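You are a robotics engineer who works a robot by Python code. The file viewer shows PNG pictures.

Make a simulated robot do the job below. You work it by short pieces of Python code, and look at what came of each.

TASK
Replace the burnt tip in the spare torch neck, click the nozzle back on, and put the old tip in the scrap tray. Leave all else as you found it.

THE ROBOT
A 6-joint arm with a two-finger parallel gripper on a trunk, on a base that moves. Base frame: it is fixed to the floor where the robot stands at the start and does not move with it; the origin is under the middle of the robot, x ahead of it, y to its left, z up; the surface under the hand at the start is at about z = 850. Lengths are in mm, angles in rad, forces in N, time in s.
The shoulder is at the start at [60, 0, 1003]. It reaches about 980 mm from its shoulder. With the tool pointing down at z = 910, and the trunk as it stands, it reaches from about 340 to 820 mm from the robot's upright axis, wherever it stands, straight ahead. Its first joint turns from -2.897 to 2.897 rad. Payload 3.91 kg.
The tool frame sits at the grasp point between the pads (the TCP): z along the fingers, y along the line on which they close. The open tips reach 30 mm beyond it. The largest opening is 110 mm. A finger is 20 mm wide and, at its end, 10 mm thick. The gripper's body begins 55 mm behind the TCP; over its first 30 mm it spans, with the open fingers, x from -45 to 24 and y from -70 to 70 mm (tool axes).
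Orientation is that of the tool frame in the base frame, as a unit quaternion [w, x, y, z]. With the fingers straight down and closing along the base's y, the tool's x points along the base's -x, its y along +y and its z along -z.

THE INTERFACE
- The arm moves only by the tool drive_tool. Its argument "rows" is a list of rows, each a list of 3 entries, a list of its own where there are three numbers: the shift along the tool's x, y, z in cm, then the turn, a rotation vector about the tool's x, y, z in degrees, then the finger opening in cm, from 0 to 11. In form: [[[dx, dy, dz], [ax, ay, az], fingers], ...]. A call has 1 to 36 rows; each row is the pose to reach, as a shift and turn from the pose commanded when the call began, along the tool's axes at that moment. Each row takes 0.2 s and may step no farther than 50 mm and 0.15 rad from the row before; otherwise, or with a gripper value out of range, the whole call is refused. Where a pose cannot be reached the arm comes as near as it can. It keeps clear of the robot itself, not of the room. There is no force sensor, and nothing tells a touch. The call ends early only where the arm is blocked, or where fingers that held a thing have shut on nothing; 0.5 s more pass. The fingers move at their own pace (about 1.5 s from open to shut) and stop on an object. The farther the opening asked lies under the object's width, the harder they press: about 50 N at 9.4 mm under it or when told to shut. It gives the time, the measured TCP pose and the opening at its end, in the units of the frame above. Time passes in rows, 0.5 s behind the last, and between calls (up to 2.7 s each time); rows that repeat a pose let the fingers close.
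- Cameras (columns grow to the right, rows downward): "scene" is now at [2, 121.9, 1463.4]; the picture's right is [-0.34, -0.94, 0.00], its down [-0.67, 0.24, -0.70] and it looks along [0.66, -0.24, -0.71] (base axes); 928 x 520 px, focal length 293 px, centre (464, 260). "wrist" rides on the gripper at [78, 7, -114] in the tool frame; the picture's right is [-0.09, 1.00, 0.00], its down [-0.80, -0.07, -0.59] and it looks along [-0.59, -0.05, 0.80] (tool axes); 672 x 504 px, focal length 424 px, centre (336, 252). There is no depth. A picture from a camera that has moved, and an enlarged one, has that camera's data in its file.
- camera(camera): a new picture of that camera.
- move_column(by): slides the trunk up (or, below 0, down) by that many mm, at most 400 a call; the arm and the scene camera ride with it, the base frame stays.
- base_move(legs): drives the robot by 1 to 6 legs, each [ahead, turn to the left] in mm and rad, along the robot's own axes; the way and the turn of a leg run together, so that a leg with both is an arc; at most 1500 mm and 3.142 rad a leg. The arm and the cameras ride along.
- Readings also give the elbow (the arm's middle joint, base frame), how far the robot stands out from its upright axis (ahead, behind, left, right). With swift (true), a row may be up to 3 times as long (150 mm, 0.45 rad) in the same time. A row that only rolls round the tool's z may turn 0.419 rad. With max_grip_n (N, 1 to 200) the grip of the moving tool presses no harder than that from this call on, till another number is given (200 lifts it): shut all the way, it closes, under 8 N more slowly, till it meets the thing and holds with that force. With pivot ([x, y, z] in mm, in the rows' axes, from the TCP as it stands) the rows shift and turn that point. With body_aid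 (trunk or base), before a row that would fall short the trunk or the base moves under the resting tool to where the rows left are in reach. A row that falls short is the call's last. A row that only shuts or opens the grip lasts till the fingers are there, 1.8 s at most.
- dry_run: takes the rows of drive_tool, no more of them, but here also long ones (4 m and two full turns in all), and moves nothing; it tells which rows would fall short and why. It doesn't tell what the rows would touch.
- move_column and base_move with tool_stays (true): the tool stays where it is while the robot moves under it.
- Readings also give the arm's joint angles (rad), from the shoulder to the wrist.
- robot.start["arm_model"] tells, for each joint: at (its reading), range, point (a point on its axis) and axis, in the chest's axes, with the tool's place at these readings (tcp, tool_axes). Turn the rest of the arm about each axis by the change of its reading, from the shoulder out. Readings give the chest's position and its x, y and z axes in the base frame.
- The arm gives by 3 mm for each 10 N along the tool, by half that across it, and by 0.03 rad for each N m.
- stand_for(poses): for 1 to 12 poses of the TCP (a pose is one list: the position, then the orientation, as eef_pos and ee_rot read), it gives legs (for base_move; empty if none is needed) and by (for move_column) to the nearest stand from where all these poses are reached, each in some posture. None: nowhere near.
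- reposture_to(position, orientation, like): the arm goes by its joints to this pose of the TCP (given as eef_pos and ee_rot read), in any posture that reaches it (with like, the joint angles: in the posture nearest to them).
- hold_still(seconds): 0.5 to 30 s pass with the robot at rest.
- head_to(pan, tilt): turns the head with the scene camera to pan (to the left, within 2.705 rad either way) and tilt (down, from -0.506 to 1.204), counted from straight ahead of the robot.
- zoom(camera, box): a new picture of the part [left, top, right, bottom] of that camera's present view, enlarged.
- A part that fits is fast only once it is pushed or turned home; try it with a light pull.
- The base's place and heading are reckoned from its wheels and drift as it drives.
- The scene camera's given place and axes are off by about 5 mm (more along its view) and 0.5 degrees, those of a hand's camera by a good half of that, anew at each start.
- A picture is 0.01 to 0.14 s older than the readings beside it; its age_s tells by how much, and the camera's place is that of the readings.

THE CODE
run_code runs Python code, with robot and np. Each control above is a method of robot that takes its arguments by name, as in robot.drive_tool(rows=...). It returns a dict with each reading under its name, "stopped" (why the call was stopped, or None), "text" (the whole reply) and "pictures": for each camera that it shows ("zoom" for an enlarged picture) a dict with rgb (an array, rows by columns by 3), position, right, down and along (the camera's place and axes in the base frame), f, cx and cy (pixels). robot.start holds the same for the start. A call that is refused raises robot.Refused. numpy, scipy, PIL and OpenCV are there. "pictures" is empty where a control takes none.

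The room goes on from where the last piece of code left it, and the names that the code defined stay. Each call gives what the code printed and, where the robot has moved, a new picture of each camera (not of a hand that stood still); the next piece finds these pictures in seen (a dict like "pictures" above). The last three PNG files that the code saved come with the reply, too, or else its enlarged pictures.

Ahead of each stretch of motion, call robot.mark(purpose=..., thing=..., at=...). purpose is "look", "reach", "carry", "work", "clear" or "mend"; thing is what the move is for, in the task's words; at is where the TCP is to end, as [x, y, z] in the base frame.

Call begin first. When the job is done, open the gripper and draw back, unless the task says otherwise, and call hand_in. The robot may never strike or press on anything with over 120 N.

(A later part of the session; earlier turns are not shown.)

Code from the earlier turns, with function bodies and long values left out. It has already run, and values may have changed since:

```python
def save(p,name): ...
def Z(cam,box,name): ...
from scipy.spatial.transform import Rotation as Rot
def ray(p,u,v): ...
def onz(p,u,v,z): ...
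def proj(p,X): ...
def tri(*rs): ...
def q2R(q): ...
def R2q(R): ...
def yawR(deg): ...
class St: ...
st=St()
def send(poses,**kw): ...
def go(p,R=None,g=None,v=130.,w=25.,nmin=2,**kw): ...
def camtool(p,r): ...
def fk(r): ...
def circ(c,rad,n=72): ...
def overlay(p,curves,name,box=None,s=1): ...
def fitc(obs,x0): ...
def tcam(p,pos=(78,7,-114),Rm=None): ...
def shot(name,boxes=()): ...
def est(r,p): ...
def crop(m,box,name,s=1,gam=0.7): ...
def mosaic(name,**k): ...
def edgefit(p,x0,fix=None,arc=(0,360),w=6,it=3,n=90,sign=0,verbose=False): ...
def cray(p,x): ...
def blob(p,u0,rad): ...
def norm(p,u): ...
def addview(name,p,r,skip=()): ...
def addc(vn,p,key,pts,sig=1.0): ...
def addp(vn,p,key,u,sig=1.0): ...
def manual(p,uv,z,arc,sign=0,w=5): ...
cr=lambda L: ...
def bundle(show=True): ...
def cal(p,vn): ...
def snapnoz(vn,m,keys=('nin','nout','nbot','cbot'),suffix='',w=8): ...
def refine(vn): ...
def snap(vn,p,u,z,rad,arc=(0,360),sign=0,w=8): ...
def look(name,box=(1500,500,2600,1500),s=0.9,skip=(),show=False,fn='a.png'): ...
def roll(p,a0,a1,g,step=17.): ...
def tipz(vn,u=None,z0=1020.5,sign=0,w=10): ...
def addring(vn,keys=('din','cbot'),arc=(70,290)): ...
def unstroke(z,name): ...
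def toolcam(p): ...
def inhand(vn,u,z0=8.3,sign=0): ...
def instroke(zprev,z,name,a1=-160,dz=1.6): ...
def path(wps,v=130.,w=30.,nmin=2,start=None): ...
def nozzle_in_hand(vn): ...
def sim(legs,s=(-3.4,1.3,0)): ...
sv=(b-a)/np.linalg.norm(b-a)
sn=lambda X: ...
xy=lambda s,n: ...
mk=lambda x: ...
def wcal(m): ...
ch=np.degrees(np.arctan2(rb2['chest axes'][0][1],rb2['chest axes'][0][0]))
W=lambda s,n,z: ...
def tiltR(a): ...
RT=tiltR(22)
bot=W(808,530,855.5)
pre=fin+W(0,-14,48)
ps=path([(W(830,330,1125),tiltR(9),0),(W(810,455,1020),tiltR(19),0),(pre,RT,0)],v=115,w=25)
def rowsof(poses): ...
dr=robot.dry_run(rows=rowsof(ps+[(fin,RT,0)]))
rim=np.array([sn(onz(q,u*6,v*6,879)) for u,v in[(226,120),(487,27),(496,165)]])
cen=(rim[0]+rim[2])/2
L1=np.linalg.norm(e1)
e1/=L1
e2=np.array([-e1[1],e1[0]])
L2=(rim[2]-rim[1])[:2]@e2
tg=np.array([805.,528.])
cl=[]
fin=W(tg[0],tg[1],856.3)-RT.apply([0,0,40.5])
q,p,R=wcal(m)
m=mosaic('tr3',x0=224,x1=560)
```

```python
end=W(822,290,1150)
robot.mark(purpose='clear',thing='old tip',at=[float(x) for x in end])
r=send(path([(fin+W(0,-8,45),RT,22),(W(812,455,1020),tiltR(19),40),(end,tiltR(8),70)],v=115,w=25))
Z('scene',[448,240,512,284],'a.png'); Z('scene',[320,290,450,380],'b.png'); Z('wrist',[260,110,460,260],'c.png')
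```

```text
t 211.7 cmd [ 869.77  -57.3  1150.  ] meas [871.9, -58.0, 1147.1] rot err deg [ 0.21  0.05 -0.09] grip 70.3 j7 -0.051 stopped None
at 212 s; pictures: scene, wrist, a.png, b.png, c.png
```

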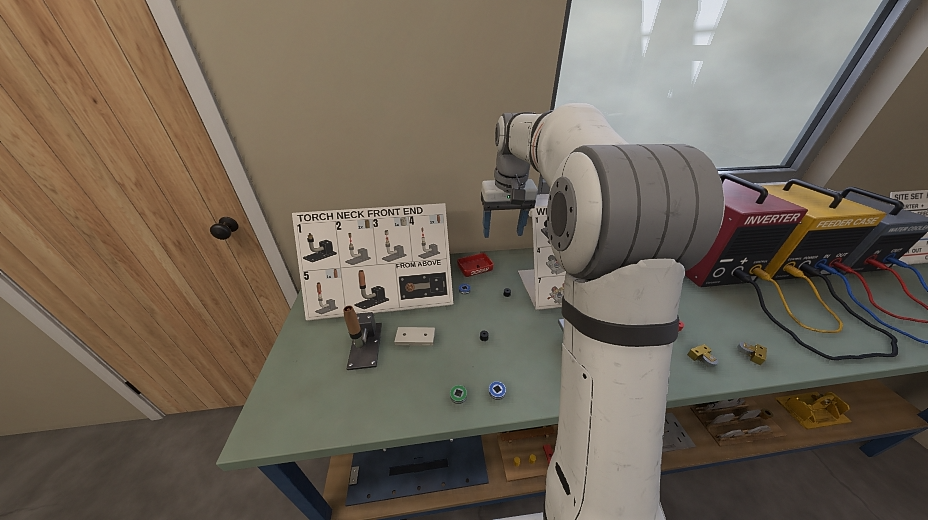

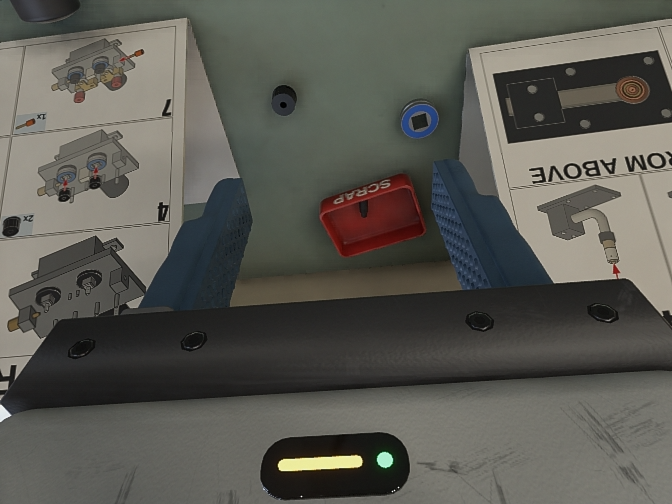

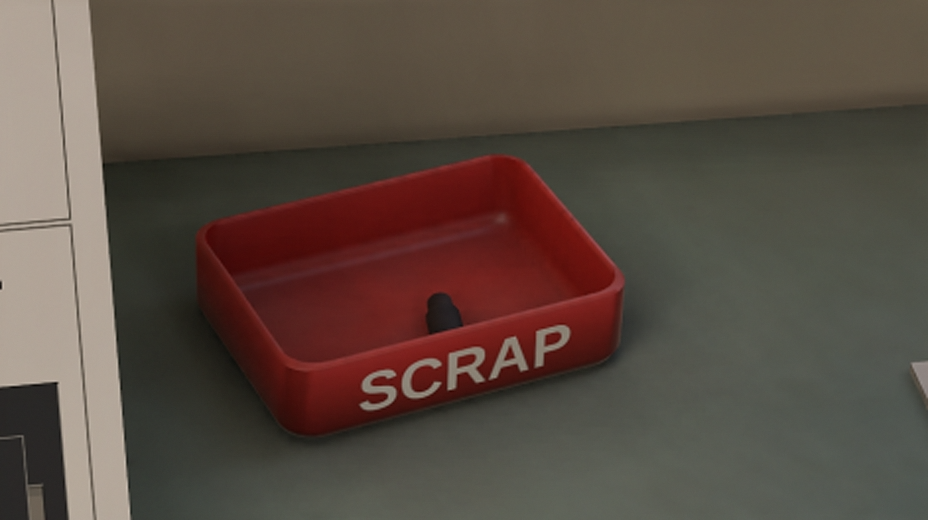

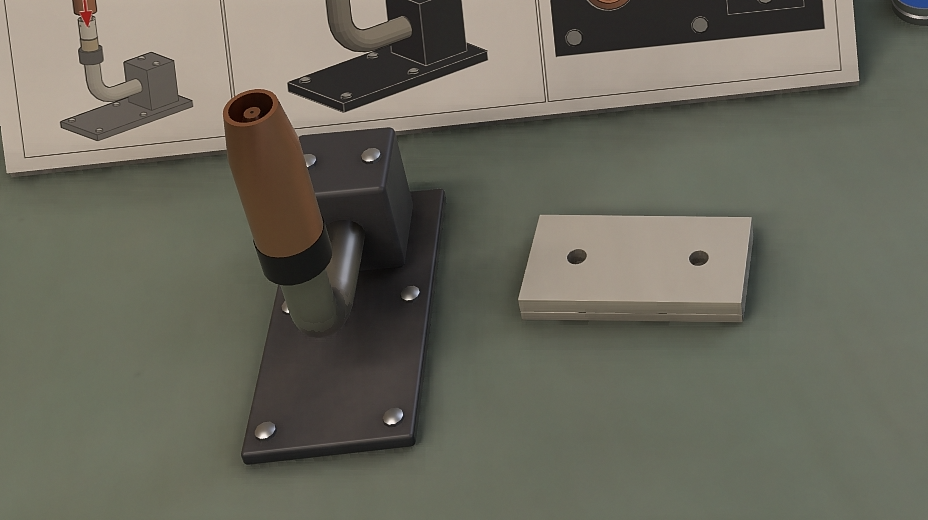

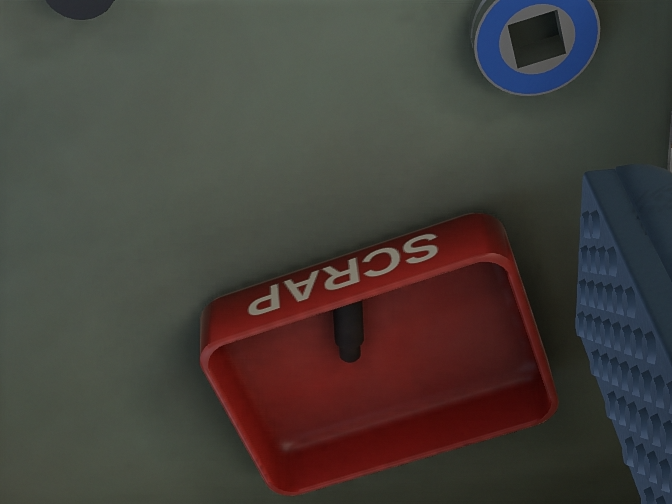

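Request:
hand_in()

```text
Handed in.
```

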